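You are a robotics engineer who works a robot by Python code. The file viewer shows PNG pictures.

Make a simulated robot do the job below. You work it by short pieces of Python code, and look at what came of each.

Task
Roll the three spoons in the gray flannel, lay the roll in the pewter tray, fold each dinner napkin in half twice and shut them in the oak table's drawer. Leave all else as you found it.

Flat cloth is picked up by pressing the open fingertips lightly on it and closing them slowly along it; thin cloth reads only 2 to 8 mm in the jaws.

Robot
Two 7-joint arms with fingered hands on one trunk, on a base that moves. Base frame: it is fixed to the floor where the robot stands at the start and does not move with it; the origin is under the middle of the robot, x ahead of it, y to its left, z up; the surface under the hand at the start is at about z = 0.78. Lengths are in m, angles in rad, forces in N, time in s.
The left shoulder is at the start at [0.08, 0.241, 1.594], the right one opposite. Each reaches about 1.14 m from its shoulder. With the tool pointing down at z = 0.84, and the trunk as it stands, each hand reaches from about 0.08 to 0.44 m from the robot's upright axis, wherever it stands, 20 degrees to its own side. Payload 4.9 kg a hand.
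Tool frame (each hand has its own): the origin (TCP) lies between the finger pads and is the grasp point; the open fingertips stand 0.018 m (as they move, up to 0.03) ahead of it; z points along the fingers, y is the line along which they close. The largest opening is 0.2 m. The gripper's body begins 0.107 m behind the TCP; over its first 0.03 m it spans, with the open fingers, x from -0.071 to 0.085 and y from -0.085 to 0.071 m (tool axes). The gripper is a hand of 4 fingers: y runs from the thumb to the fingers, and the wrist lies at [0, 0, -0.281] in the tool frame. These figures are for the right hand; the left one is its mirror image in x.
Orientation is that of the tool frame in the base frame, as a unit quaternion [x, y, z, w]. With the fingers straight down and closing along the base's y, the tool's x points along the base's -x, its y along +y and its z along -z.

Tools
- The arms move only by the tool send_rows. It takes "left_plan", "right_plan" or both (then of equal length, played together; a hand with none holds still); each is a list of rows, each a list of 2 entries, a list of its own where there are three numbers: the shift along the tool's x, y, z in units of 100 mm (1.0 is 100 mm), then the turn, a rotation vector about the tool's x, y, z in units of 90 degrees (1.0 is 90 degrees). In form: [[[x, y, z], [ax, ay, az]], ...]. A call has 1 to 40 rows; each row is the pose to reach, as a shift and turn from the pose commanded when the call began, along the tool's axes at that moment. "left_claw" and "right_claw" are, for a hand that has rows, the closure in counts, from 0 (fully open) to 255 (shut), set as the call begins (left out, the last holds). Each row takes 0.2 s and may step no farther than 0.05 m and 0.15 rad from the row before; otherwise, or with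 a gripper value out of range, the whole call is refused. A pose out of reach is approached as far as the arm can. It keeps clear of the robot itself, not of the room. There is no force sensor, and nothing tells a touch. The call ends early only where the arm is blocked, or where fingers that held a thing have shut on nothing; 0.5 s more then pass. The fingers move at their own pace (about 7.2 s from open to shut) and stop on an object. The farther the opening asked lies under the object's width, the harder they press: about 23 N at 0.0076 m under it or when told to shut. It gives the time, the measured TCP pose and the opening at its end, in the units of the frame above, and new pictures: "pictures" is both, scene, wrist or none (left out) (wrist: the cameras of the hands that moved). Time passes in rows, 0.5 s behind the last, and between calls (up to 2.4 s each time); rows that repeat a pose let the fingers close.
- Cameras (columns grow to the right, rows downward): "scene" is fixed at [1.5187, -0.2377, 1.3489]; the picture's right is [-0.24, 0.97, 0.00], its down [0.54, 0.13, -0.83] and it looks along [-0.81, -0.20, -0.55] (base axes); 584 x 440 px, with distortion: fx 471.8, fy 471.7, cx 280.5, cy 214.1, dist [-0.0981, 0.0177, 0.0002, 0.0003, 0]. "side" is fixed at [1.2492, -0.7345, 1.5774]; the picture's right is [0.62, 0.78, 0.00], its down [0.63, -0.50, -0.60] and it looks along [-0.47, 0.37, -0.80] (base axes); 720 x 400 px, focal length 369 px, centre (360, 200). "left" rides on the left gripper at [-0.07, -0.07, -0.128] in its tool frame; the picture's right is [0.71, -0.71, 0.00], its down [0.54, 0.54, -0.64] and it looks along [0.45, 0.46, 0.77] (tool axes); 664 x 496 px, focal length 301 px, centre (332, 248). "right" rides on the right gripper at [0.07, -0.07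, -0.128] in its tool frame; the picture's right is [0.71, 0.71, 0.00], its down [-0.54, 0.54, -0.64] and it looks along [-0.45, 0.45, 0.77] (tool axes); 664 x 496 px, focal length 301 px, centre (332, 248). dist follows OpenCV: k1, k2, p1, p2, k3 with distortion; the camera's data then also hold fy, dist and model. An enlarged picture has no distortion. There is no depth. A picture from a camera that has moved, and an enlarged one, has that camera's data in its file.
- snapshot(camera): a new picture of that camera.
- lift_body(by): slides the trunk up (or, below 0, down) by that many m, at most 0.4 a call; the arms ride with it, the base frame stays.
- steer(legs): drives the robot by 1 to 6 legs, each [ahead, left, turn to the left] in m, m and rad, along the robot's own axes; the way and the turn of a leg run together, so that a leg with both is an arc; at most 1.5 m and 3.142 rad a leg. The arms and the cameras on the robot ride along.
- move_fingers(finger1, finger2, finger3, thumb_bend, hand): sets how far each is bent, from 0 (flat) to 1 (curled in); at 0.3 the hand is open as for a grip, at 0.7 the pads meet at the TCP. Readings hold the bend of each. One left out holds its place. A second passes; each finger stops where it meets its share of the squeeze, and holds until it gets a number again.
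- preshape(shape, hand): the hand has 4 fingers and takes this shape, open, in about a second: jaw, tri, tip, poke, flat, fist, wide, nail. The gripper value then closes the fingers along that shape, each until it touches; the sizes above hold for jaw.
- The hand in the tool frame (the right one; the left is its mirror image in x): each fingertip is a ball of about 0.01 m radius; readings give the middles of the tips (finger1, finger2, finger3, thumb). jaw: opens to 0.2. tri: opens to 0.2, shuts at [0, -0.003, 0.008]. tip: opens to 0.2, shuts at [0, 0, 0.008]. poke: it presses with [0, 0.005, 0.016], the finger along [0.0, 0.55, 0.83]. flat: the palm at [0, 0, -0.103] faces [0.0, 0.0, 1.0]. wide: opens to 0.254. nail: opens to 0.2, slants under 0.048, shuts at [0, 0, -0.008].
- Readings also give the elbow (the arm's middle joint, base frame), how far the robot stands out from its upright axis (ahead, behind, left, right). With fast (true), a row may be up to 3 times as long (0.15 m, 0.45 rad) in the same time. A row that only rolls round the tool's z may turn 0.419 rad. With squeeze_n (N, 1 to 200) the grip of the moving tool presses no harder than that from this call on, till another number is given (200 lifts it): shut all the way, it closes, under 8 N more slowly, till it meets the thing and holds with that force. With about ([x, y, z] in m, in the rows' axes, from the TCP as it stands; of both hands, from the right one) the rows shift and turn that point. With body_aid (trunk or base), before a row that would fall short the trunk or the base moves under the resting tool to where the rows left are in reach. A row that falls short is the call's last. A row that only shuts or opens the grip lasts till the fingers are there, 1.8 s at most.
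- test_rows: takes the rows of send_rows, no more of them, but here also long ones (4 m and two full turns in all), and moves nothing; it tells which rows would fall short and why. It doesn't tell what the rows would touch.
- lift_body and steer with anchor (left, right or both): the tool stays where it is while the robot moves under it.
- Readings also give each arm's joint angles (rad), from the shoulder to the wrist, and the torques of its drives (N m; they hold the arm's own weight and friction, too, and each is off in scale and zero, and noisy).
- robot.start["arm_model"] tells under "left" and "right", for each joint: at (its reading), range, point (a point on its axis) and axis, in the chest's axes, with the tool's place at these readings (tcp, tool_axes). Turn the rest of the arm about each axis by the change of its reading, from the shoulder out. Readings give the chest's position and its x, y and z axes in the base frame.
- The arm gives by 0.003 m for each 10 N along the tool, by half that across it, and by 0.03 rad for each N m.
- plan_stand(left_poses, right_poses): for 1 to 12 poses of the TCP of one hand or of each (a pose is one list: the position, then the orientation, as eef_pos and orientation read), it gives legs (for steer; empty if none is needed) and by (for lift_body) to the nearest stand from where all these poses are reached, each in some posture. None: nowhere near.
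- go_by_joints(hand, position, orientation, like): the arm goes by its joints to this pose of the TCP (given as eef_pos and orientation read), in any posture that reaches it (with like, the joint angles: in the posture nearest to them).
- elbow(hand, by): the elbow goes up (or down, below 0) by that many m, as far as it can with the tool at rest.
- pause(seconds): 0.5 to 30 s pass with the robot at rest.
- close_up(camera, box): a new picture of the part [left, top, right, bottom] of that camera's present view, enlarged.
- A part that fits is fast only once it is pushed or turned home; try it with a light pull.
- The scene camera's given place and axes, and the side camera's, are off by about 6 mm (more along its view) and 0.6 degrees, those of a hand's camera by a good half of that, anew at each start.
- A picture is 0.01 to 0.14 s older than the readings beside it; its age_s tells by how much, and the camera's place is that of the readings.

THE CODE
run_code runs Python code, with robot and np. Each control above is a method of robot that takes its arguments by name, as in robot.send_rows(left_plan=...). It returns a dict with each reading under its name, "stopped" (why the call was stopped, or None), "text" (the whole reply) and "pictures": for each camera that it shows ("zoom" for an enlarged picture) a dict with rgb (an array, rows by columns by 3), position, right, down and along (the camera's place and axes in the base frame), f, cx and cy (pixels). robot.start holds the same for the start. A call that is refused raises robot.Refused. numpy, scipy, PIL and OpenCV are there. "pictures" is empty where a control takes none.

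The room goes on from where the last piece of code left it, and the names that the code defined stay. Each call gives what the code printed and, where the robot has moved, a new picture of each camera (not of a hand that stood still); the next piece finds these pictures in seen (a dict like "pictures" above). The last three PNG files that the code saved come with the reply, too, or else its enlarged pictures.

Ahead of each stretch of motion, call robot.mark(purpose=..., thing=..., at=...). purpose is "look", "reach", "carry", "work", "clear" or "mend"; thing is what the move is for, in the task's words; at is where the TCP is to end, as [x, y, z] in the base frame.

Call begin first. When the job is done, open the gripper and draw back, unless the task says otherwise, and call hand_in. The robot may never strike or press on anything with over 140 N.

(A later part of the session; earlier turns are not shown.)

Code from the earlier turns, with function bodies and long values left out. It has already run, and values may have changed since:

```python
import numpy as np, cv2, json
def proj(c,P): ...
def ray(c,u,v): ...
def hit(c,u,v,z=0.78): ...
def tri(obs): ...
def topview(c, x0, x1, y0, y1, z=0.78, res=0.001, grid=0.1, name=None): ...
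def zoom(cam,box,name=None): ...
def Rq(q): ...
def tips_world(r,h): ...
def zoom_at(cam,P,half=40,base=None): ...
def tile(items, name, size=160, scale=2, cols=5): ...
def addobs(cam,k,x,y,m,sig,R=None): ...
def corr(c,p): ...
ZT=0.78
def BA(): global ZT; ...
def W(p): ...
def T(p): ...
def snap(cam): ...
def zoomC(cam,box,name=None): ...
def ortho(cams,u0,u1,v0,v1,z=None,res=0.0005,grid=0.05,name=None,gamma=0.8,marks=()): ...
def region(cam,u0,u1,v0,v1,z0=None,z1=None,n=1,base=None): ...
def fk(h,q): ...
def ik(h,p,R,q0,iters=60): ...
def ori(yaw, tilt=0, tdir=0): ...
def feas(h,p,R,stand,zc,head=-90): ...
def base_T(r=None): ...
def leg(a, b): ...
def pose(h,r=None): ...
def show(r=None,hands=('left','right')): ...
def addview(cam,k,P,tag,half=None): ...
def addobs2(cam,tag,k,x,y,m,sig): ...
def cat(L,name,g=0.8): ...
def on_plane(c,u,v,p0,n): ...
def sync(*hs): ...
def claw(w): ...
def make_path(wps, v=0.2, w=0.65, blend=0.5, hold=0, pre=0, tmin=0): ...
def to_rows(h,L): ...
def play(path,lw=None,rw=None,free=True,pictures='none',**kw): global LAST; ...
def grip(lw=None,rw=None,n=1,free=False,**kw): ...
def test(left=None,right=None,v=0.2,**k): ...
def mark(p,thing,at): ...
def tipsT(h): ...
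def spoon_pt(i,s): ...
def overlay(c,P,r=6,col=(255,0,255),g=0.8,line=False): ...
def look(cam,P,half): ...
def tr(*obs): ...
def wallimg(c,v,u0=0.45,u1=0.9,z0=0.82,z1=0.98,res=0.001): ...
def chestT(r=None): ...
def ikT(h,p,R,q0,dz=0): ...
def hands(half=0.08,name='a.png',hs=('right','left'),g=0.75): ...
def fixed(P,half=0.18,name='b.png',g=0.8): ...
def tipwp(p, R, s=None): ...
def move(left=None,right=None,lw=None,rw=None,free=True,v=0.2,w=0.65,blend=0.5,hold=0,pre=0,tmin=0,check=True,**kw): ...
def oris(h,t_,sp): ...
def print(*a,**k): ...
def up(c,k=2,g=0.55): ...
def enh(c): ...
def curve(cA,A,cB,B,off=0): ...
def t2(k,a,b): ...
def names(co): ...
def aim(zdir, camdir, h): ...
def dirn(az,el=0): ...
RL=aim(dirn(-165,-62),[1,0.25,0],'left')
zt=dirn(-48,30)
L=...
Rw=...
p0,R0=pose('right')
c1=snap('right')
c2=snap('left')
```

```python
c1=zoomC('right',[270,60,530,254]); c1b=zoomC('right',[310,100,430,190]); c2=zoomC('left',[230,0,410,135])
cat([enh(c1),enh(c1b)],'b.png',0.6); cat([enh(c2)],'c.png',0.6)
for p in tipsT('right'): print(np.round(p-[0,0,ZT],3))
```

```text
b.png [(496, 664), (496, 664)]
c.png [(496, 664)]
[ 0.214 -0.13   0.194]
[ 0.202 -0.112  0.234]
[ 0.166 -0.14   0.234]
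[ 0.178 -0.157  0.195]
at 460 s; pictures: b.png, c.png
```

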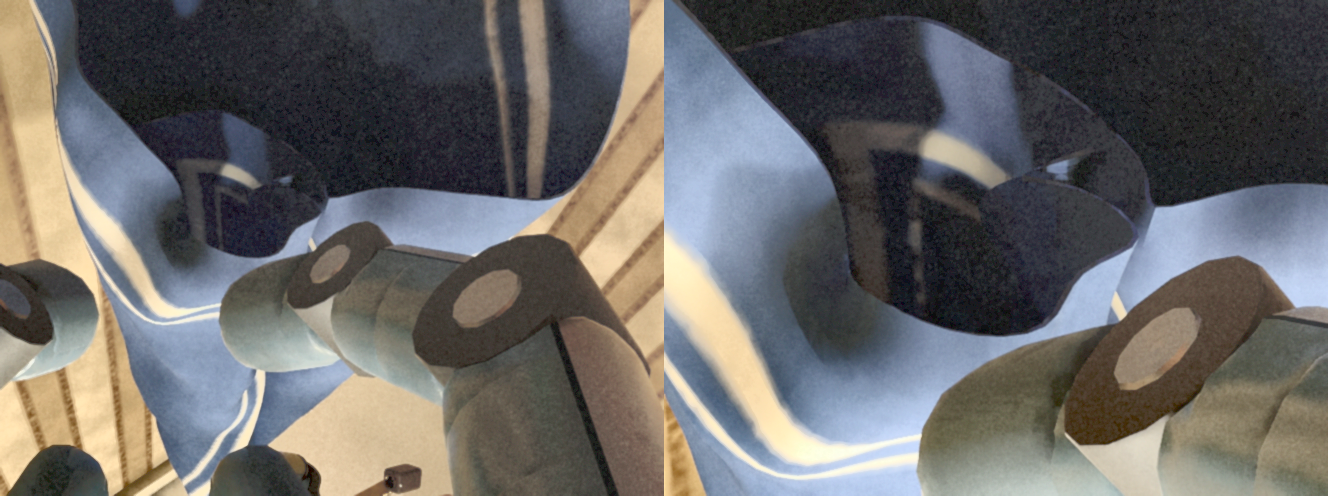

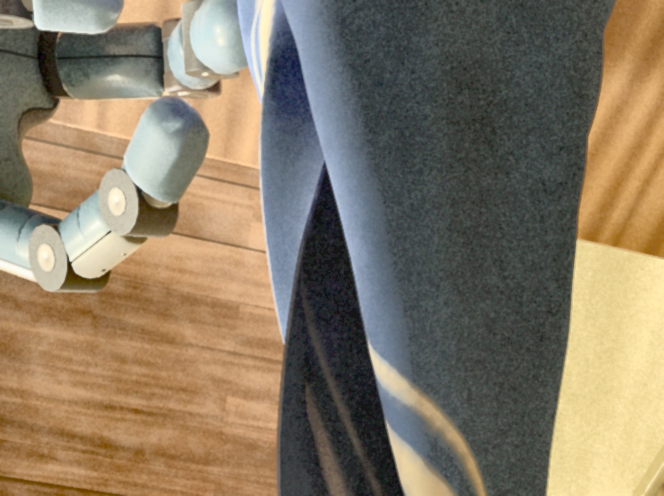

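```python
cA=zoomC('right',[270,60,530,254])
p0,R0=pose('right')
mark('look','blue dinner napkin (corner grip)',p0+[-0.035,-0.03,0])
move(right=[(p0+[-0.035,-0.03,0.0],aim(dirn(-35,28),[0,0,-1],'right'),0.05)])
show()
cB=look('right',np.array([0.24,-0.19,ZT+0.24]),0.09)
cat([enh(cA),enh(cB)],'b.png',0.55)
```

```text
rows 8 err mm/deg {'right': ([-0.6, 0.1, 0.0], np.float64(0.2))} w {'right': 0.0446}
t 462.3 stopped None base [ 0.366  0.522 -1.567] chest z 1.4237
left [ 0.2737 -0.1792  1.3217] y [-0.77  0.54  0.33] z [-0.46 -0.12 -0.88] w 0.0 jaw q [ 0.49  1.91 -1.57  1.69  1.97 -1.05 -0.95] elb [0.77 0.05 1.57]
right [ 0.1501 -0.1592  0.9893] y [0.13 0.77 0.63] z [ 0.72 -0.51  0.47] w 0.0446 jaw q [ 1.14  0.94 -2.2   1.25  0.62  1.25 -0.44] elb [-0.17  0.27  1.14]
b.png [(496, 664), (496, 664)]
at 463 s; pictures: scene, right, side, b.png
```

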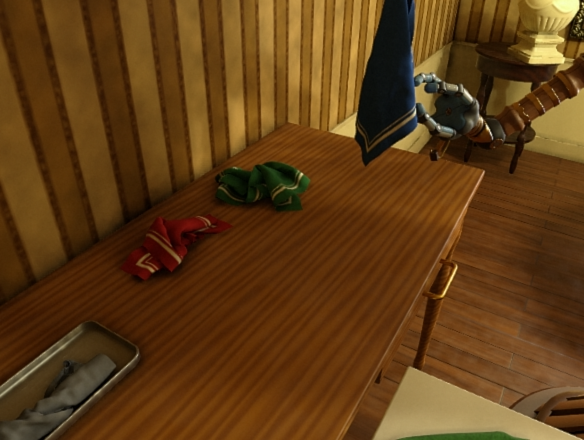

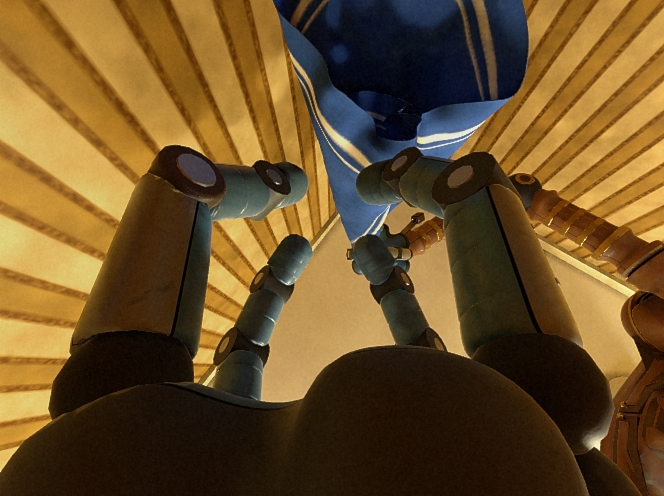

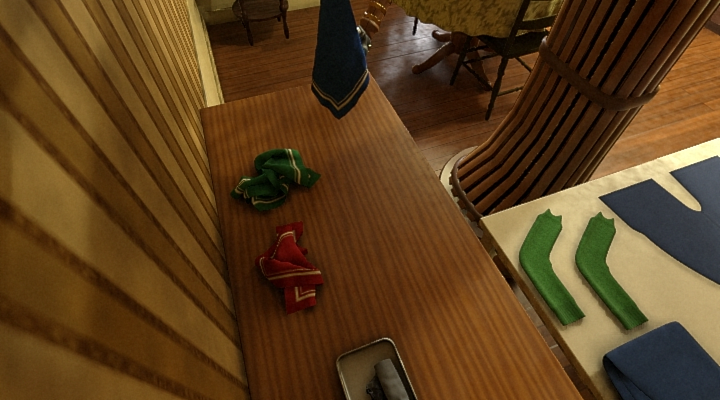

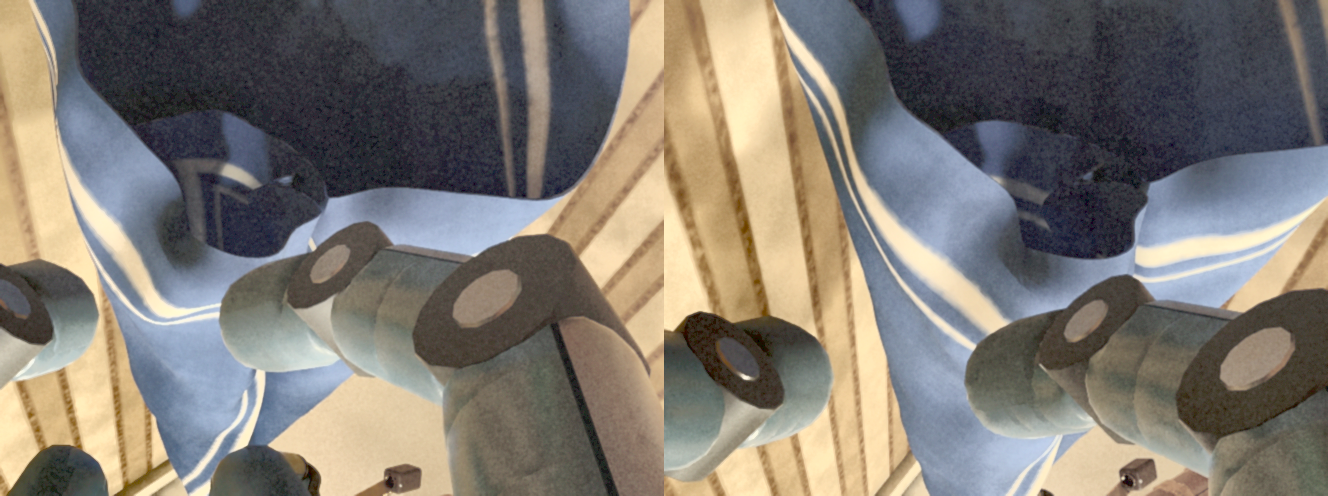

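```python
print(T(cA['position'])-[0,0,ZT],T(cB['position'])-[0,0,ZT])
for a,b in [((78,60),(893,95)),((182,185),(1012,200)),((190,238),(1024,245)),((280,252),(1128,256)),((325,205),(1146,200)),((285,180),(1087,177)),((230,112),(1010,122)),((330,198),(1150,183)),((385,187),(1215,157)),((262,372),(1060,437))]:
    print(a,end=' '); tr((cA,*a),(cB,b[0]-664,b[1]))
```

```text
[ 0.14448112 -0.07330574  0.05893513] [ 0.09351935 -0.11847104  0.05903589]
(78, 60) [ 0.2217 -0.2108  0.1901] err 0.1
(182, 185) [ 0.2331 -0.1844  0.214 ] err 0.1
(190, 238) [ 0.2315 -0.178   0.2251] err 1.3
(280, 252) [ 0.244  -0.1566  0.2226] err 1.4
(325, 205) [ 0.2646 -0.1623  0.2248] err 1.6
(285, 180) [ 0.2662 -0.1795  0.2299] err 0.4
(230, 112) [ 0.2649 -0.2038  0.2238] err 0.4
(330, 198) [ 0.2665 -0.163   0.2226] err 0.7
(385, 187) [ 0.2716 -0.1513  0.2118] err 0.9
(262, 372) [ 0.2537 -0.1618  0.316 ] err 8.6
at 463 s; pictures: none, as the robot has not moved
```

```python
def aimy(zdir,ydir):
    z=np.array(zdir,float); z/=np.linalg.norm(z); y=np.array(ydir,float); y-=z*(y@z); y/=np.linalg.norm(y); return np.stack([np.cross(y,z),y,z],1)
zt=dirn(-76,38); Rr=aimy(zt,[0,0,1]); Pp=np.array([0.2535,-0.160,ZT+0.238])
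mark('mend','blue dinner napkin (corner grip)',Pp)
pre=Pp-zt*0.045+[0,0,-0.02]
move(right=[tipwp([0.19,-0.125,ZT+0.195],aim(dirn(-58,33),dirn(30,-70),'right'),0.07),tipwp(pre,Rr,0.06)],rw=0.03)
LAST=robot.move_fingers(hand='right',finger1=0.35,finger3=0.35); sync(); show(); print(LAST['right_bend'],LAST['right_fingertips'])
cB=look('right',Pp,0.06); cat([enh(cB)],'b.png',0.55)
cs=fixed(Pp,0.12,'a.png',0.55)
```

```text
rows 12 err mm/deg {'right': ([0.8, -0.2, -0.2], np.float64(0.3))} w {'right': 0.0304}
t 466.8 stopped None base [ 0.366  0.522 -1.567] chest z 1.4234
left [ 0.2746 -0.1791  1.3217] y [-0.77  0.54  0.33] z [-0.46 -0.12 -0.88] w 0.0 jaw q [ 0.49  1.91 -1.57  1.68  1.97 -1.05 -0.95] elb [0.77 0.05 1.57]
right [ 0.2443 -0.1196  0.9644] y [-0.15  0.6   0.79] z [ 0.19 -0.76  0.62] w 0.0471 fingers q [ 1.3   0.48 -2.21  1.36  0.85  1.24 -0.5 ] elb [-0.04  0.36  1.01]
[0.5, 0.64, 0.5, 0.64] [[0.0568, 0.0005, 0.0138], [-0.0005, 0.0241, 0.009], [-0.0547, 0.0004, 0.0148], [0.0004, -0.0249, 0.0081]]
b.png [(496, 664)]
a.png [(443, 584), (400, 720)]
at 468 s; pictures: scene, right, side, b.png, a.png
```

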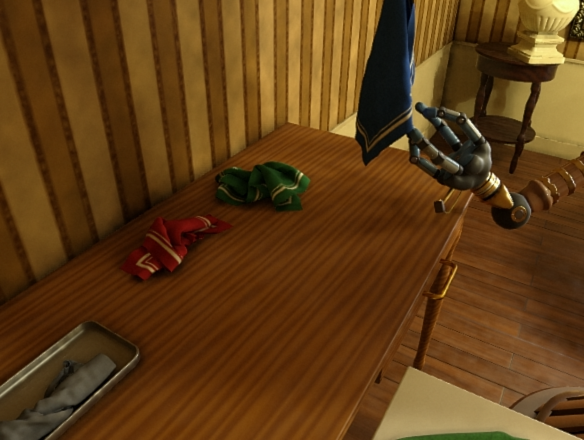

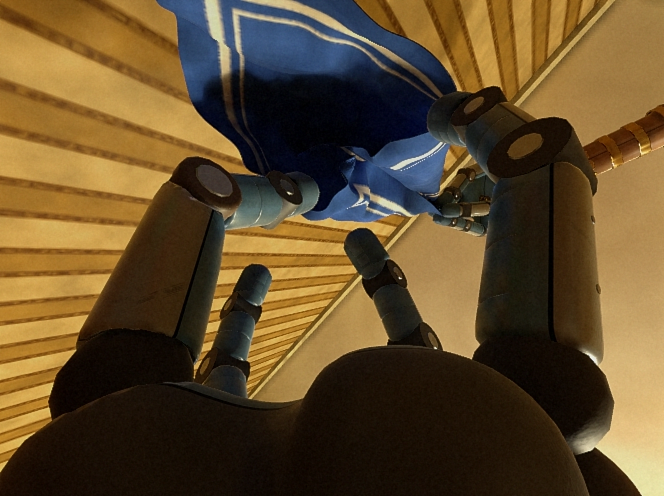

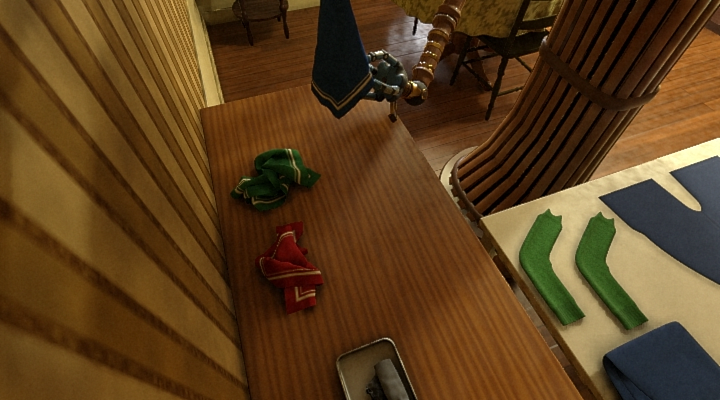

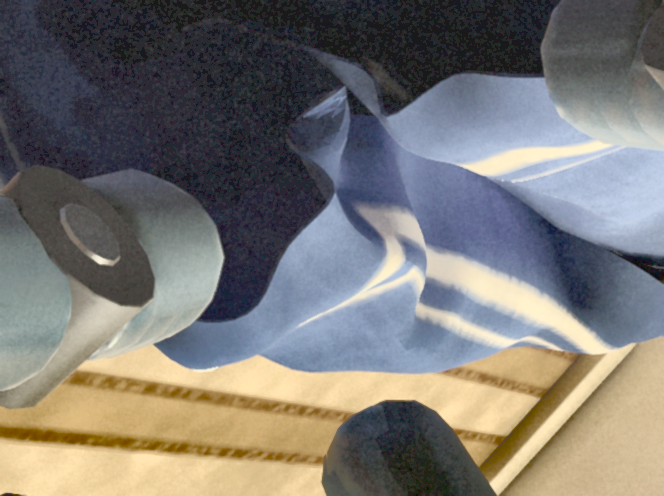

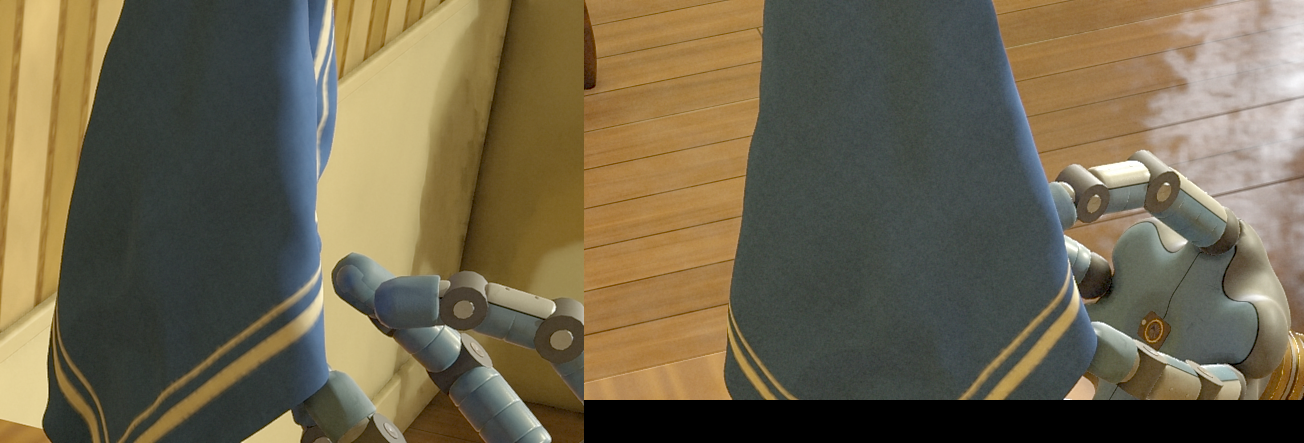

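```python
LAST=robot.pause(seconds=0.5); sync(); print(LAST['right_bend'],LAST['right_fingertips'])
cC=look('right',Pp,0.06); cat([enh(cC)],'b.png',0.55)
pts=np.array([[0.2331,-0.1844,0.214],[0.2315,-0.178,0.2251],[0.244,-0.1566,0.2226],[0.2646,-0.1623,0.2248],[0.2662,-0.1795,0.2299],[0.2665,-0.163,0.2226],[0.2716,-0.1513,0.2118],[0.2649,-0.2038,0.2238]])+[0,0,ZT]
print(np.round(proj(cC,W(pts))))
cs=fixed(Pp,0.12,'a.png',0.55)
```

```text
[0.35, 0.64, 0.35, 0.64] [[0.0974, 0.0, 0.0077], [-0.0005, 0.0241, 0.009], [-0.0972, 0.0001, 0.0079], [-0.0004, -0.0239, 0.0079]]
b.png [(496, 664)]
[[113. 231.]
 [166. 270.]
 [267. 287.]
 [325. 173.]
 [286. 116.]
 [322. 159.]
 [351. 158.]
 [184.  38.]]
a.png [(443, 584), (400, 720)]
at 471 s; pictures: scene, right, side, b.png, a.png
```

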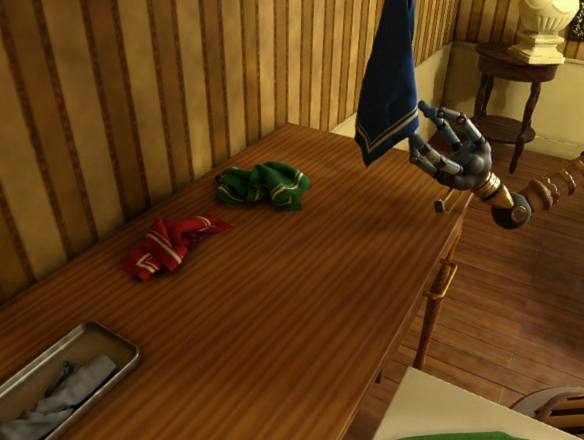

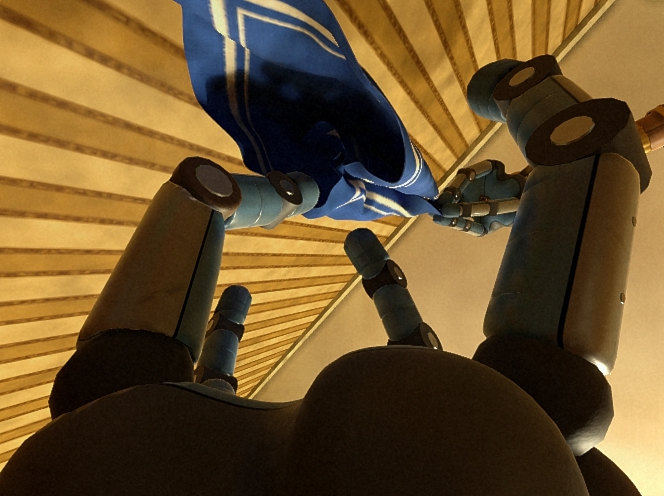

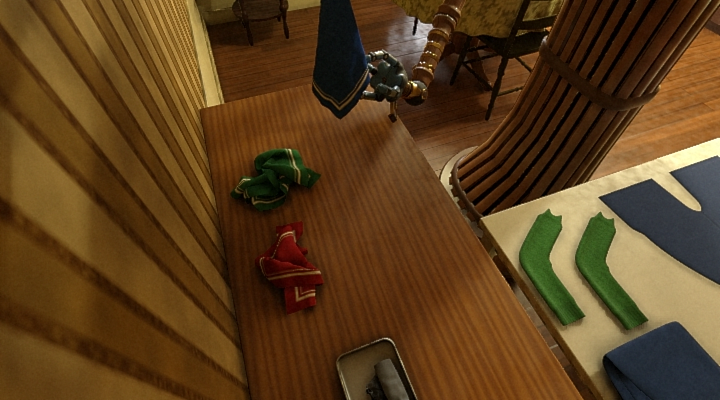

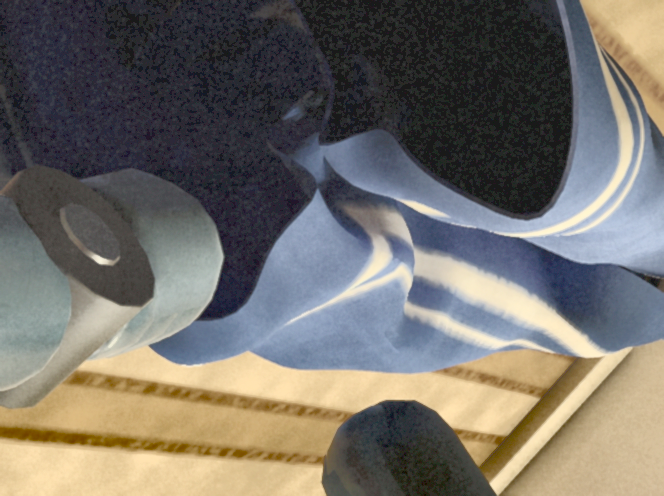

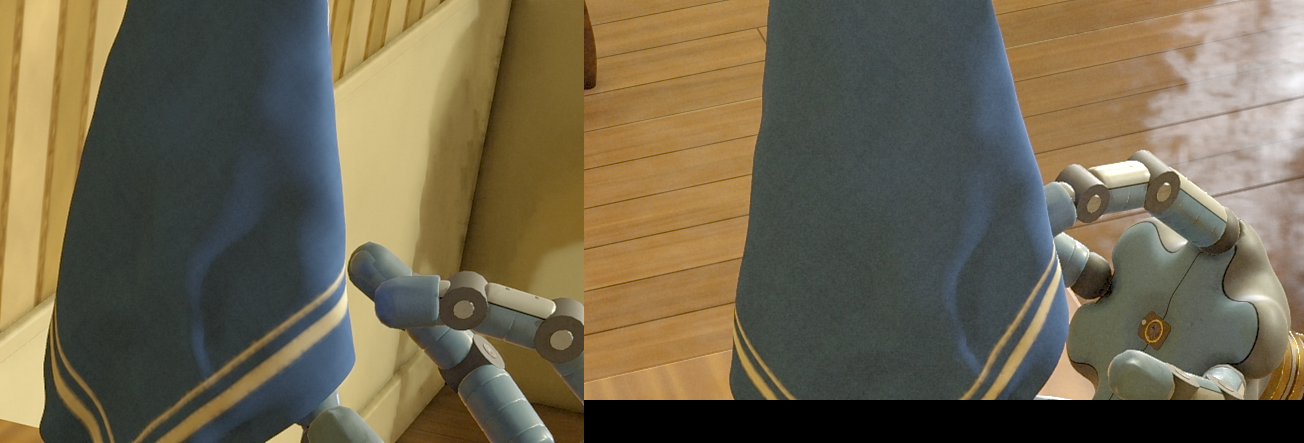

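```python
y_=Rr[:,1]; th=np.array([0.2475,-0.172,ZT+0.205])
move(right=[tipwp(th+0.024*y_,Rr,0.05),tipwp(th+[0,0,0.027]+0.024*y_,Rr,0.03),tipwp(th+[0.010,0.016,0.028]+0.024*y_,Rr,0.02)],blend=0.4,hold=2)
print(tipsT('right')-[0,0,ZT])
cC=look('right',pose('right')[0],0.06); cat([enh(cC)],'b.png',0.55)
cs=fixed(Pp,0.1,'a.png',0.55)
```

```text
rows 18 err mm/deg {'right': ([-0.6, 0.1, -0.4], np.float64(0.3))} w {'right': 0.0849}
[[ 0.34769836 -0.11724583  0.2514429 ]
 [ 0.24939195 -0.12799667  0.2711198 ]
 [ 0.15915185 -0.16540622  0.25148947]
 [ 0.25662892 -0.15585804  0.23269337]]
b.png [(496, 664)]
a.png [(443, 584), (400, 720)]
at 474 s; pictures: scene, right, side, b.png, a.png
```

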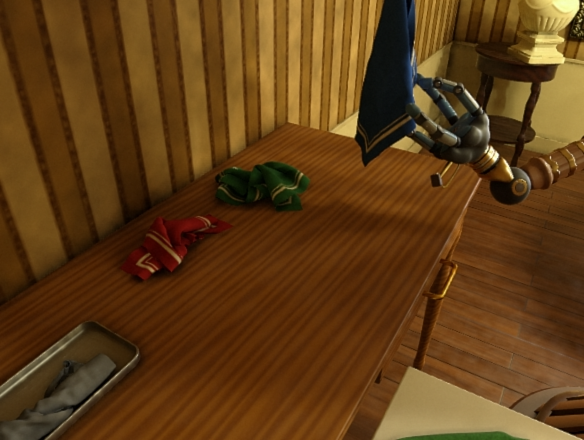

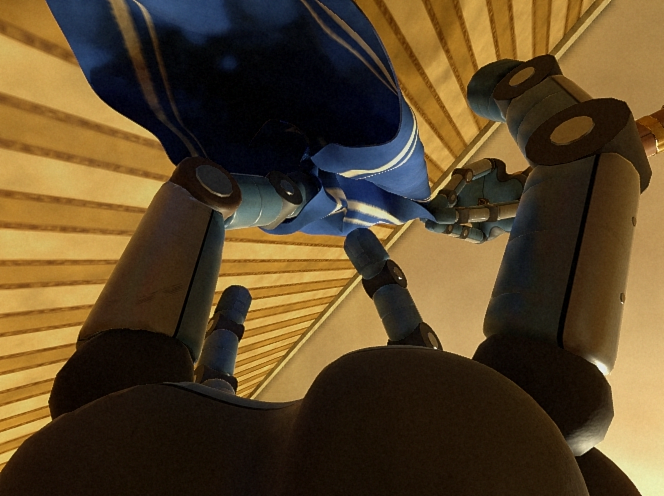

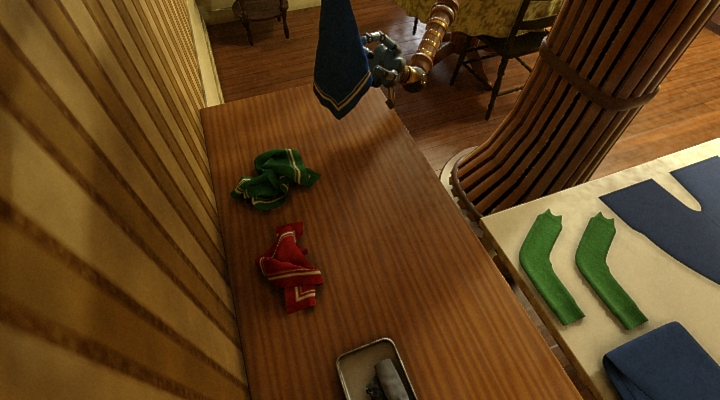

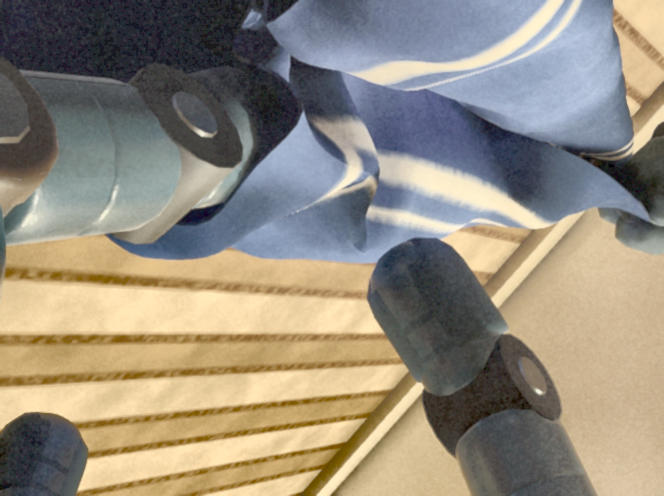

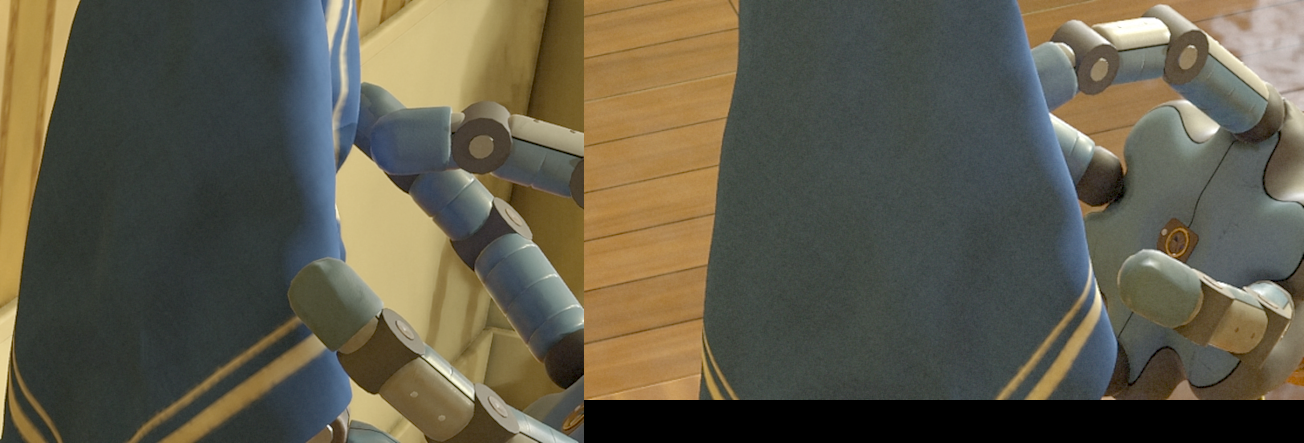

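```python
zt=dirn(-95,38); Rr=aimy(zt,[0,0,1]); y_=Rr[:,1]; th=np.array([0.266,-0.152,ZT+0.230])
move(right=[tipwp(th+0.024*y_,Rr,0.02)],blend=0.4,squeeze_n=16)
cC=look('right',pose('right')[0],0.06)
LAST=robot.move_fingers(hand='right',finger2=0.73,thumb_bend=0.73); sync(); print(LAST['right_bend'],LAST['right_fingertips'])
cD=look('right',pose('right')[0],0.06); cat([enh(cC),enh(cD)],'b.png',0.55)
cs=fixed(Pp,0.1,'a.png',0.55)
```

```text
rows 7 err mm/deg {'right': ([-0.1, 0.2, 0.2], np.float64(0.3))} w {'right': 0.0849}
[0.35, 0.69, 0.35, 0.69] [[0.0974, 0.0, 0.0077], [-0.0001, 0.0147, 0.0083], [-0.0972, 0.0001, 0.0079], [0.0001, -0.0046, 0.005]]
b.png [(496, 664), (496, 664)]
a.png [(443, 584), (400, 720)]
at 479 s; pictures: scene, right, side, b.png, a.png
```

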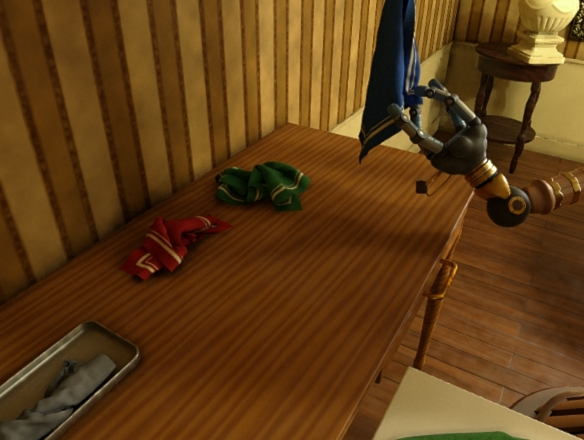

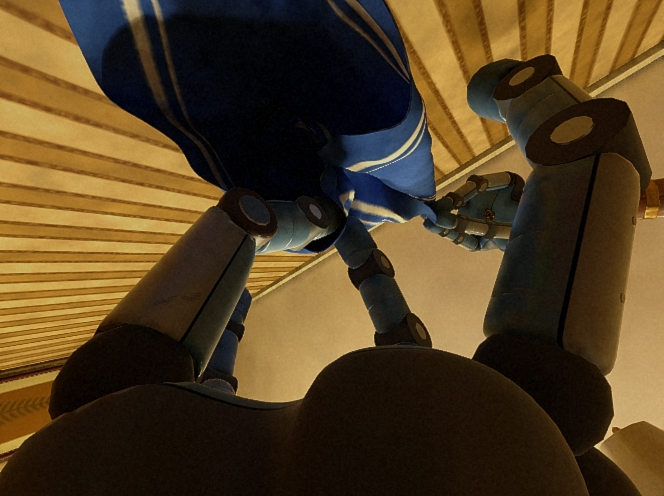

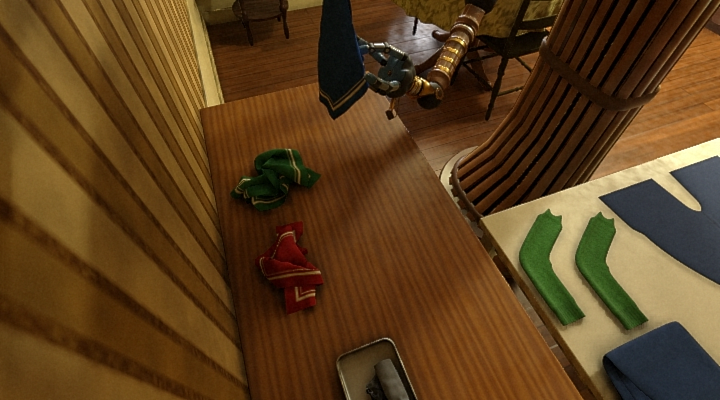

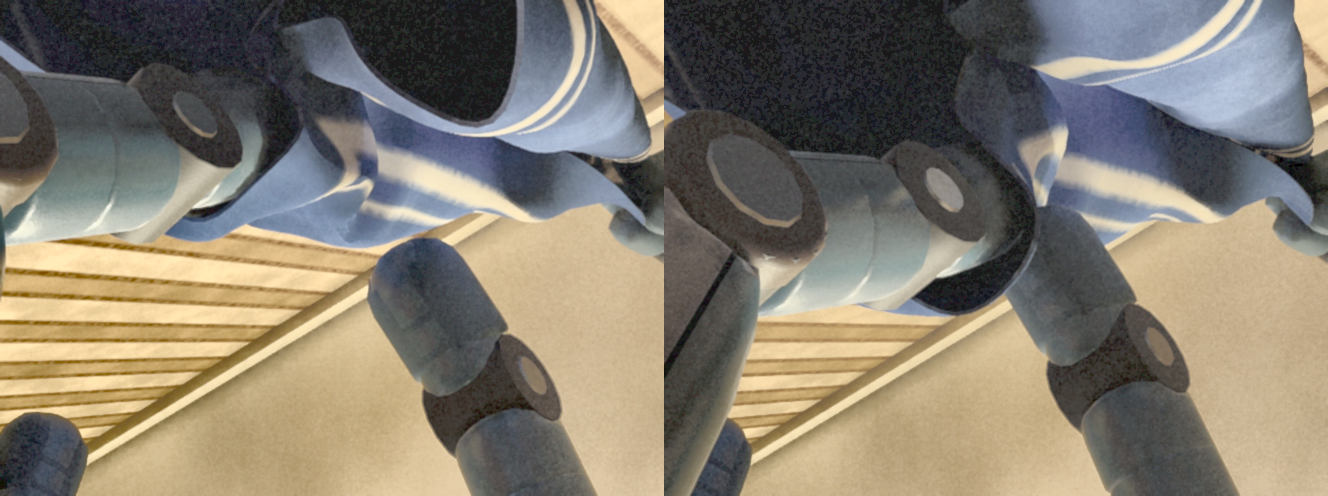

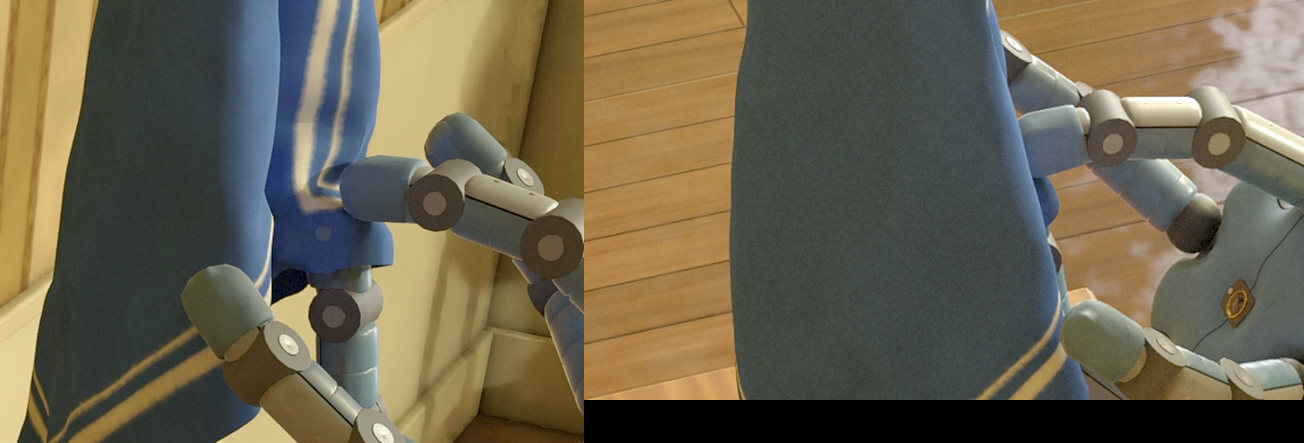

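```python
RLf=aim(dirn(-175,-55),[1,0.1,0],'left'); RRf=aimy(dirn(-5,-55),[1,0,0])
mark('work','spread the blue dinner napkin',[0.06,-0.12,ZT+0.36])
L=[tipwp([0.28,-0.17,ZT+0.52],RL,0.1),tipwp([0.31,-0.15,ZT+0.46],aim(dirn(-170,-58),[1,0.2,0],'left'),0.1),tipwp([0.342,-0.12,ZT+0.375],RLf,0.1)]
Rw=[tipwp([0.205,-0.11,ZT+0.265],aimy(dirn(-62,15),[0,0,1]),0.1),tipwp([0.125,-0.115,ZT+0.295],aimy(dirn(-45,-22),[0,0,1]),0.1),tipwp([0.072,-0.12,ZT+0.352],RRf,0.1)]
move(left=L,right=Rw,blend=1.0,w=0.55)
show()
cs=fixed(np.array([0.2,-0.12,ZT+0.21]),0.24,'a.png',0.55)
c1=snap('right'); c2=snap('left'); cat([c1['rgb'],c2['rgb']],'b.png',0.55)
```

```text
rows 27 err mm/deg {'left': ([-0.2, 0.0, -0.1], np.float64(0.6)), 'right': ([-0.1, 0.5, -0.2], np.float64(0.4))} w {'left': 0.0, 'right': 0.0822}
t 485.8 stopped None base [ 0.366  0.522 -1.567] chest z 1.4235
left [ 0.3464 -0.1196  1.1606] y [-0.65  0.64  0.41] z [-0.56 -0.05 -0.82] w 0.0 jaw q [ 0.72  1.67 -1.71  1.95  1.81 -0.83 -1.13] elb [0.87 0.08 1.46]
right [ 0.0673 -0.1191  1.1375] y [0.82 0.03 0.57] z [ 0.57 -0.06 -0.82] w 0.0822 fingers q [ 1.25  1.62 -1.73  1.85  2.11 -1.05 -1.18] elb [-0.29  0.26  1.44]
a.png [(443, 584), (400, 720)]
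b.png [(496, 664), (496, 664)]
at 486 s; pictures: scene, right, left, side, a.png, b.png
```

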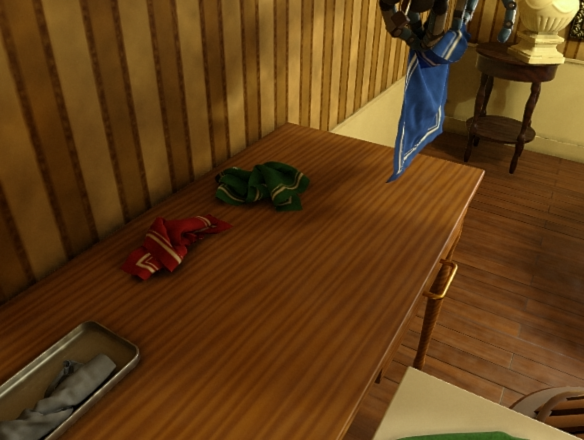

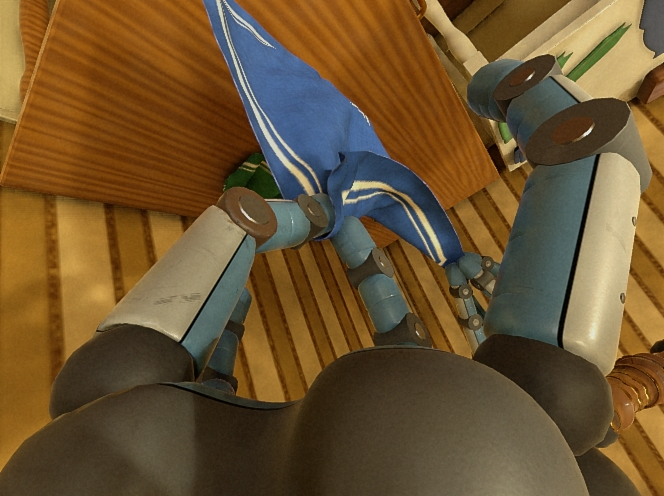

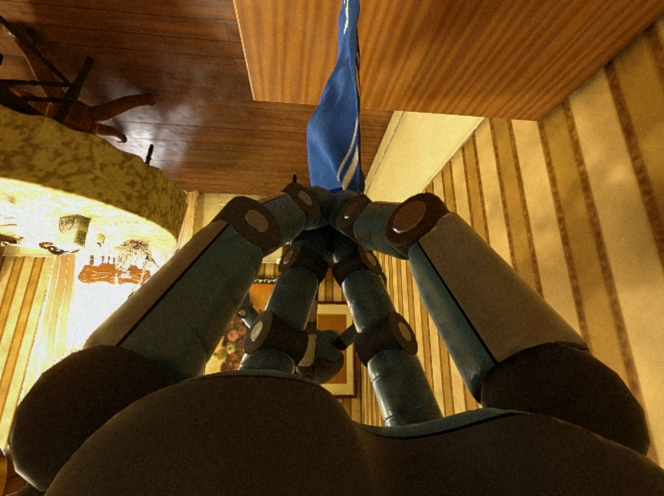

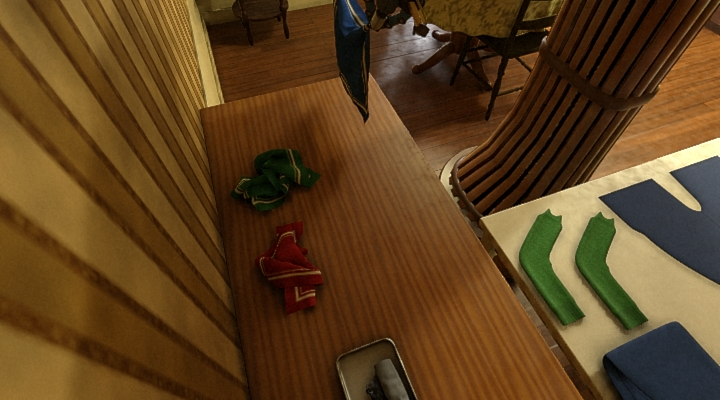

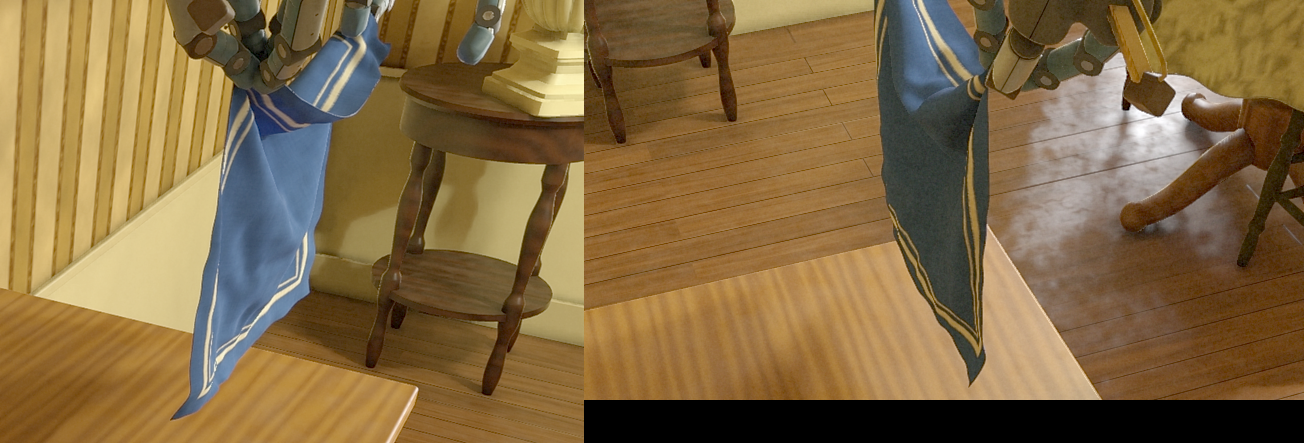

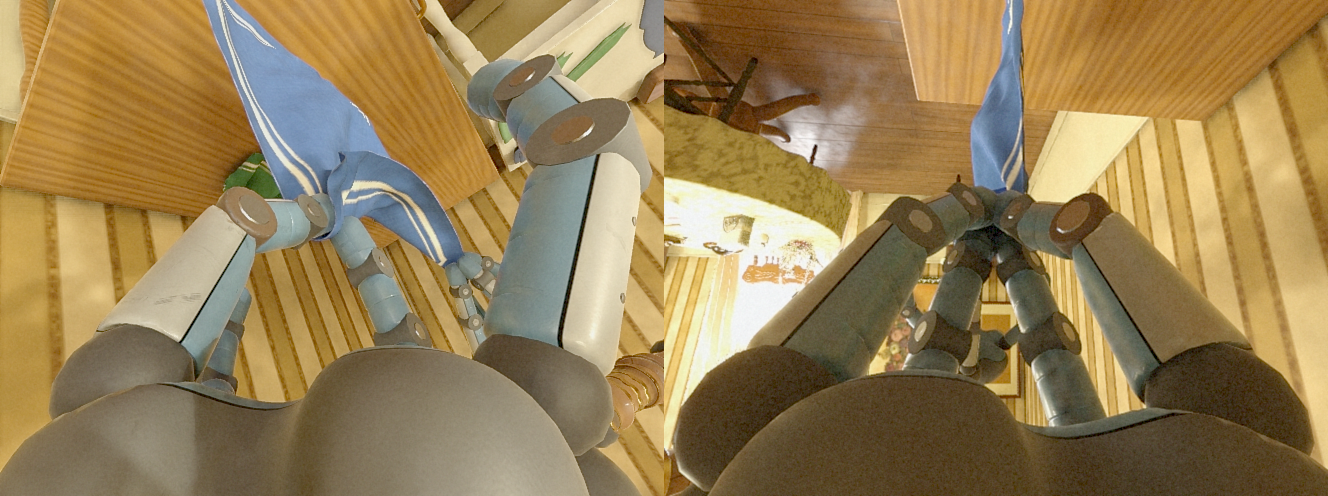

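```python
cs=fixed(np.array([0.2,-0.12,ZT+0.17]),0.2,'a.png',0.55)
c1=snap('right')
print(pose('left')[0]+pose('left')[1][:,2]*0.008-[0,0,ZT],tipsT('right')-[0,0,ZT])
```

```text
a.png [(443, 584), (400, 720)]
[ 0.34184236 -0.12000274  0.37481562] [[ 0.07240091 -0.022354    0.34588133]
 [ 0.08072611 -0.11894248  0.35798286]
 [ 0.07128947 -0.21657285  0.35800624]
 [ 0.06539865 -0.11960272  0.3490429 ]]
at 486 s; pictures: a.png
```

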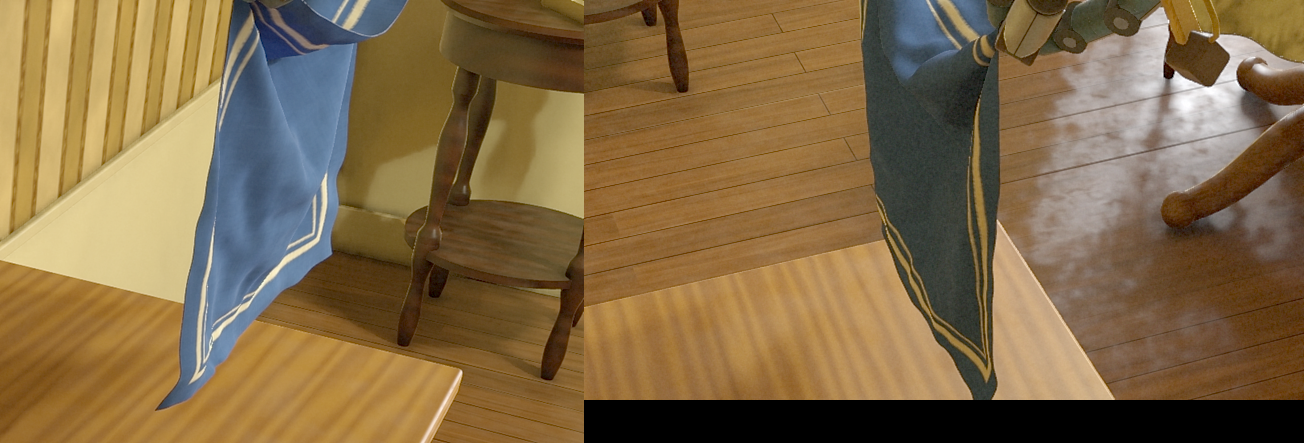

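```python
def both(pts,uR,uL,RR,RL,dR=(0,0),s=0.12,**kw):
    # pinch points of both hands at (v,h) along a common path; dR: extra (v,h) of the right hand
    L=[tipwp([uL,p[0],ZT+p[1]],RL[i] if isinstance(RL,list) else RL,p[2] if len(p)>2 else s) for i,p in enumerate(pts)]
    R=[tipwp([uR,p[0]+dR[0],ZT+p[1]+dR[1]],RR[i] if isinstance(RR,list) else RR,p[2] if len(p)>2 else s) for i,p in enumerate(pts)]
    return move(left=L,right=R,**kw)
mark('work','fold the blue dinner napkin in half',[0.335,-0.25,ZT+0.13])
both([(0.045,0.345),(0.05,0.262),(-0.04,0.22),(-0.16,0.155),(-0.255,0.125)],0.052,0.333,RRf,RLf,dR=(0,-0.024),s=0.11,blend=1.0)
cs=fixed(np.array([0.2,-0.15,ZT+0.04]),0.2,'a.png',0.55)
c1=snap('right'); c2=snap('left'); cat([c1['rgb'],c2['rgb']],'b.png',0.55)
```

```text
rows 32 err mm/deg {'left': ([-2.2, 0.7, -0.1], np.float64(0.4)), 'right': ([0.3, -0.2, -0.1], np.float64(0.6))} w {'left': 0.0, 'right': 0.0822}
a.png [(443, 584), (400, 720)]
b.png [(496, 664), (496, 664)]
at 493 s; pictures: scene, right, left, side, a.png, b.png
```

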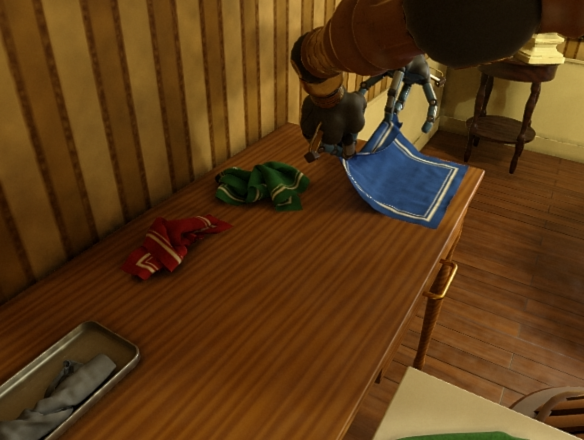

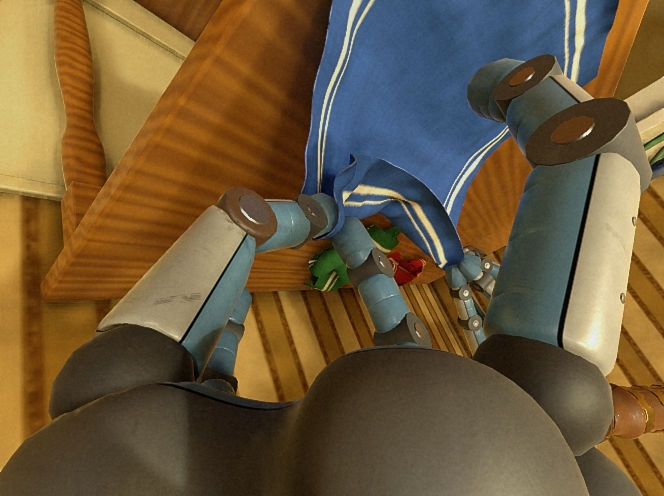

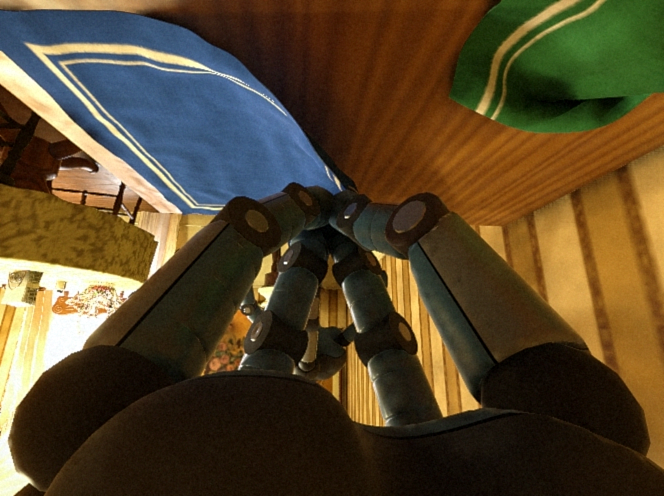

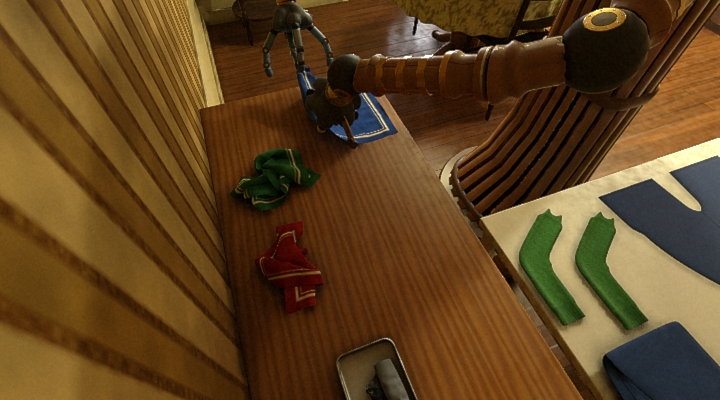

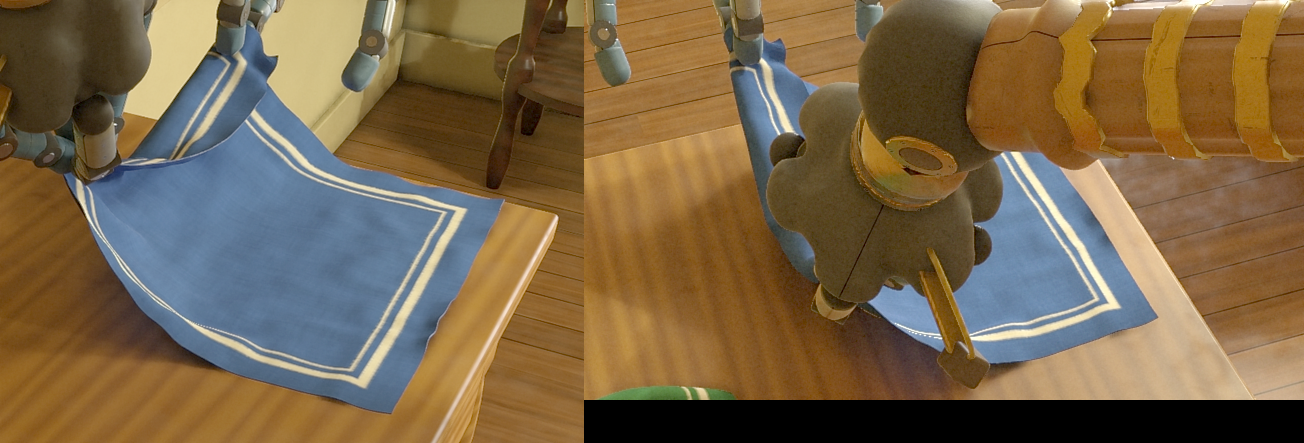

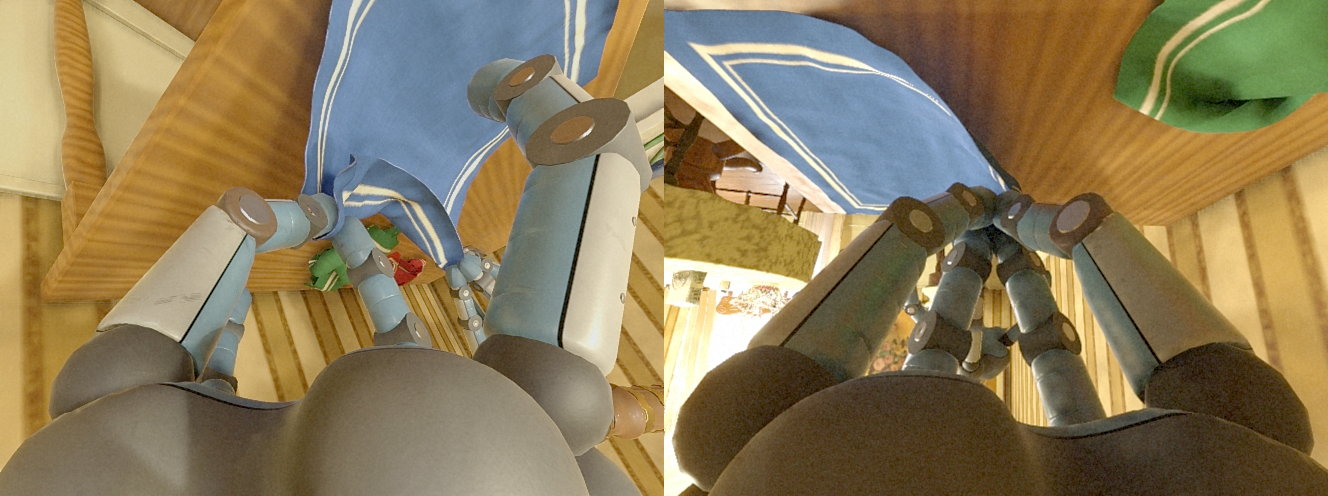

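```python
def onT(c,x,y,h=0.001): p=T(hit(c,x,y,ZT+h)); print(np.round(p[:2],4)); return p
Dn=onT(cs[0],391,413); onT(cs[1],1157-584,317); Cn=onT(cs[0],504,201)
print(np.linalg.norm(Dn-Cn)); onT(cs[0],366,387); onT(cs[0],466,209); onT(cs[0],380,168);onT(cs[0],250,378)
ortho([cs[0]],-0.02,0.42,-0.3,0.02,z=ZT+0.001,res=0.0005,grid=0.02,name='c.png',gamma=0.6)
c1=look('right',pose('right')[0]+[0.02,0.02,0],0.07); cat([c1['rgb']],'b.png',0.6)
fixed(pose('right')[0],0.07,'a.png',0.6)
```

```text
[ 0.3321 -0.0297]
[ 0.3322 -0.0298]
[ 0.0018 -0.0405]
0.3304284350116513
[ 0.3119 -0.0517]
[ 0.0309 -0.0619]
[-0.0043 -0.1393]
[ 0.3413 -0.1181]
b.png [(496, 664)]
a.png [(443, 584), (400, 720)]
at 493 s; pictures: c.png, b.png, a.png
```

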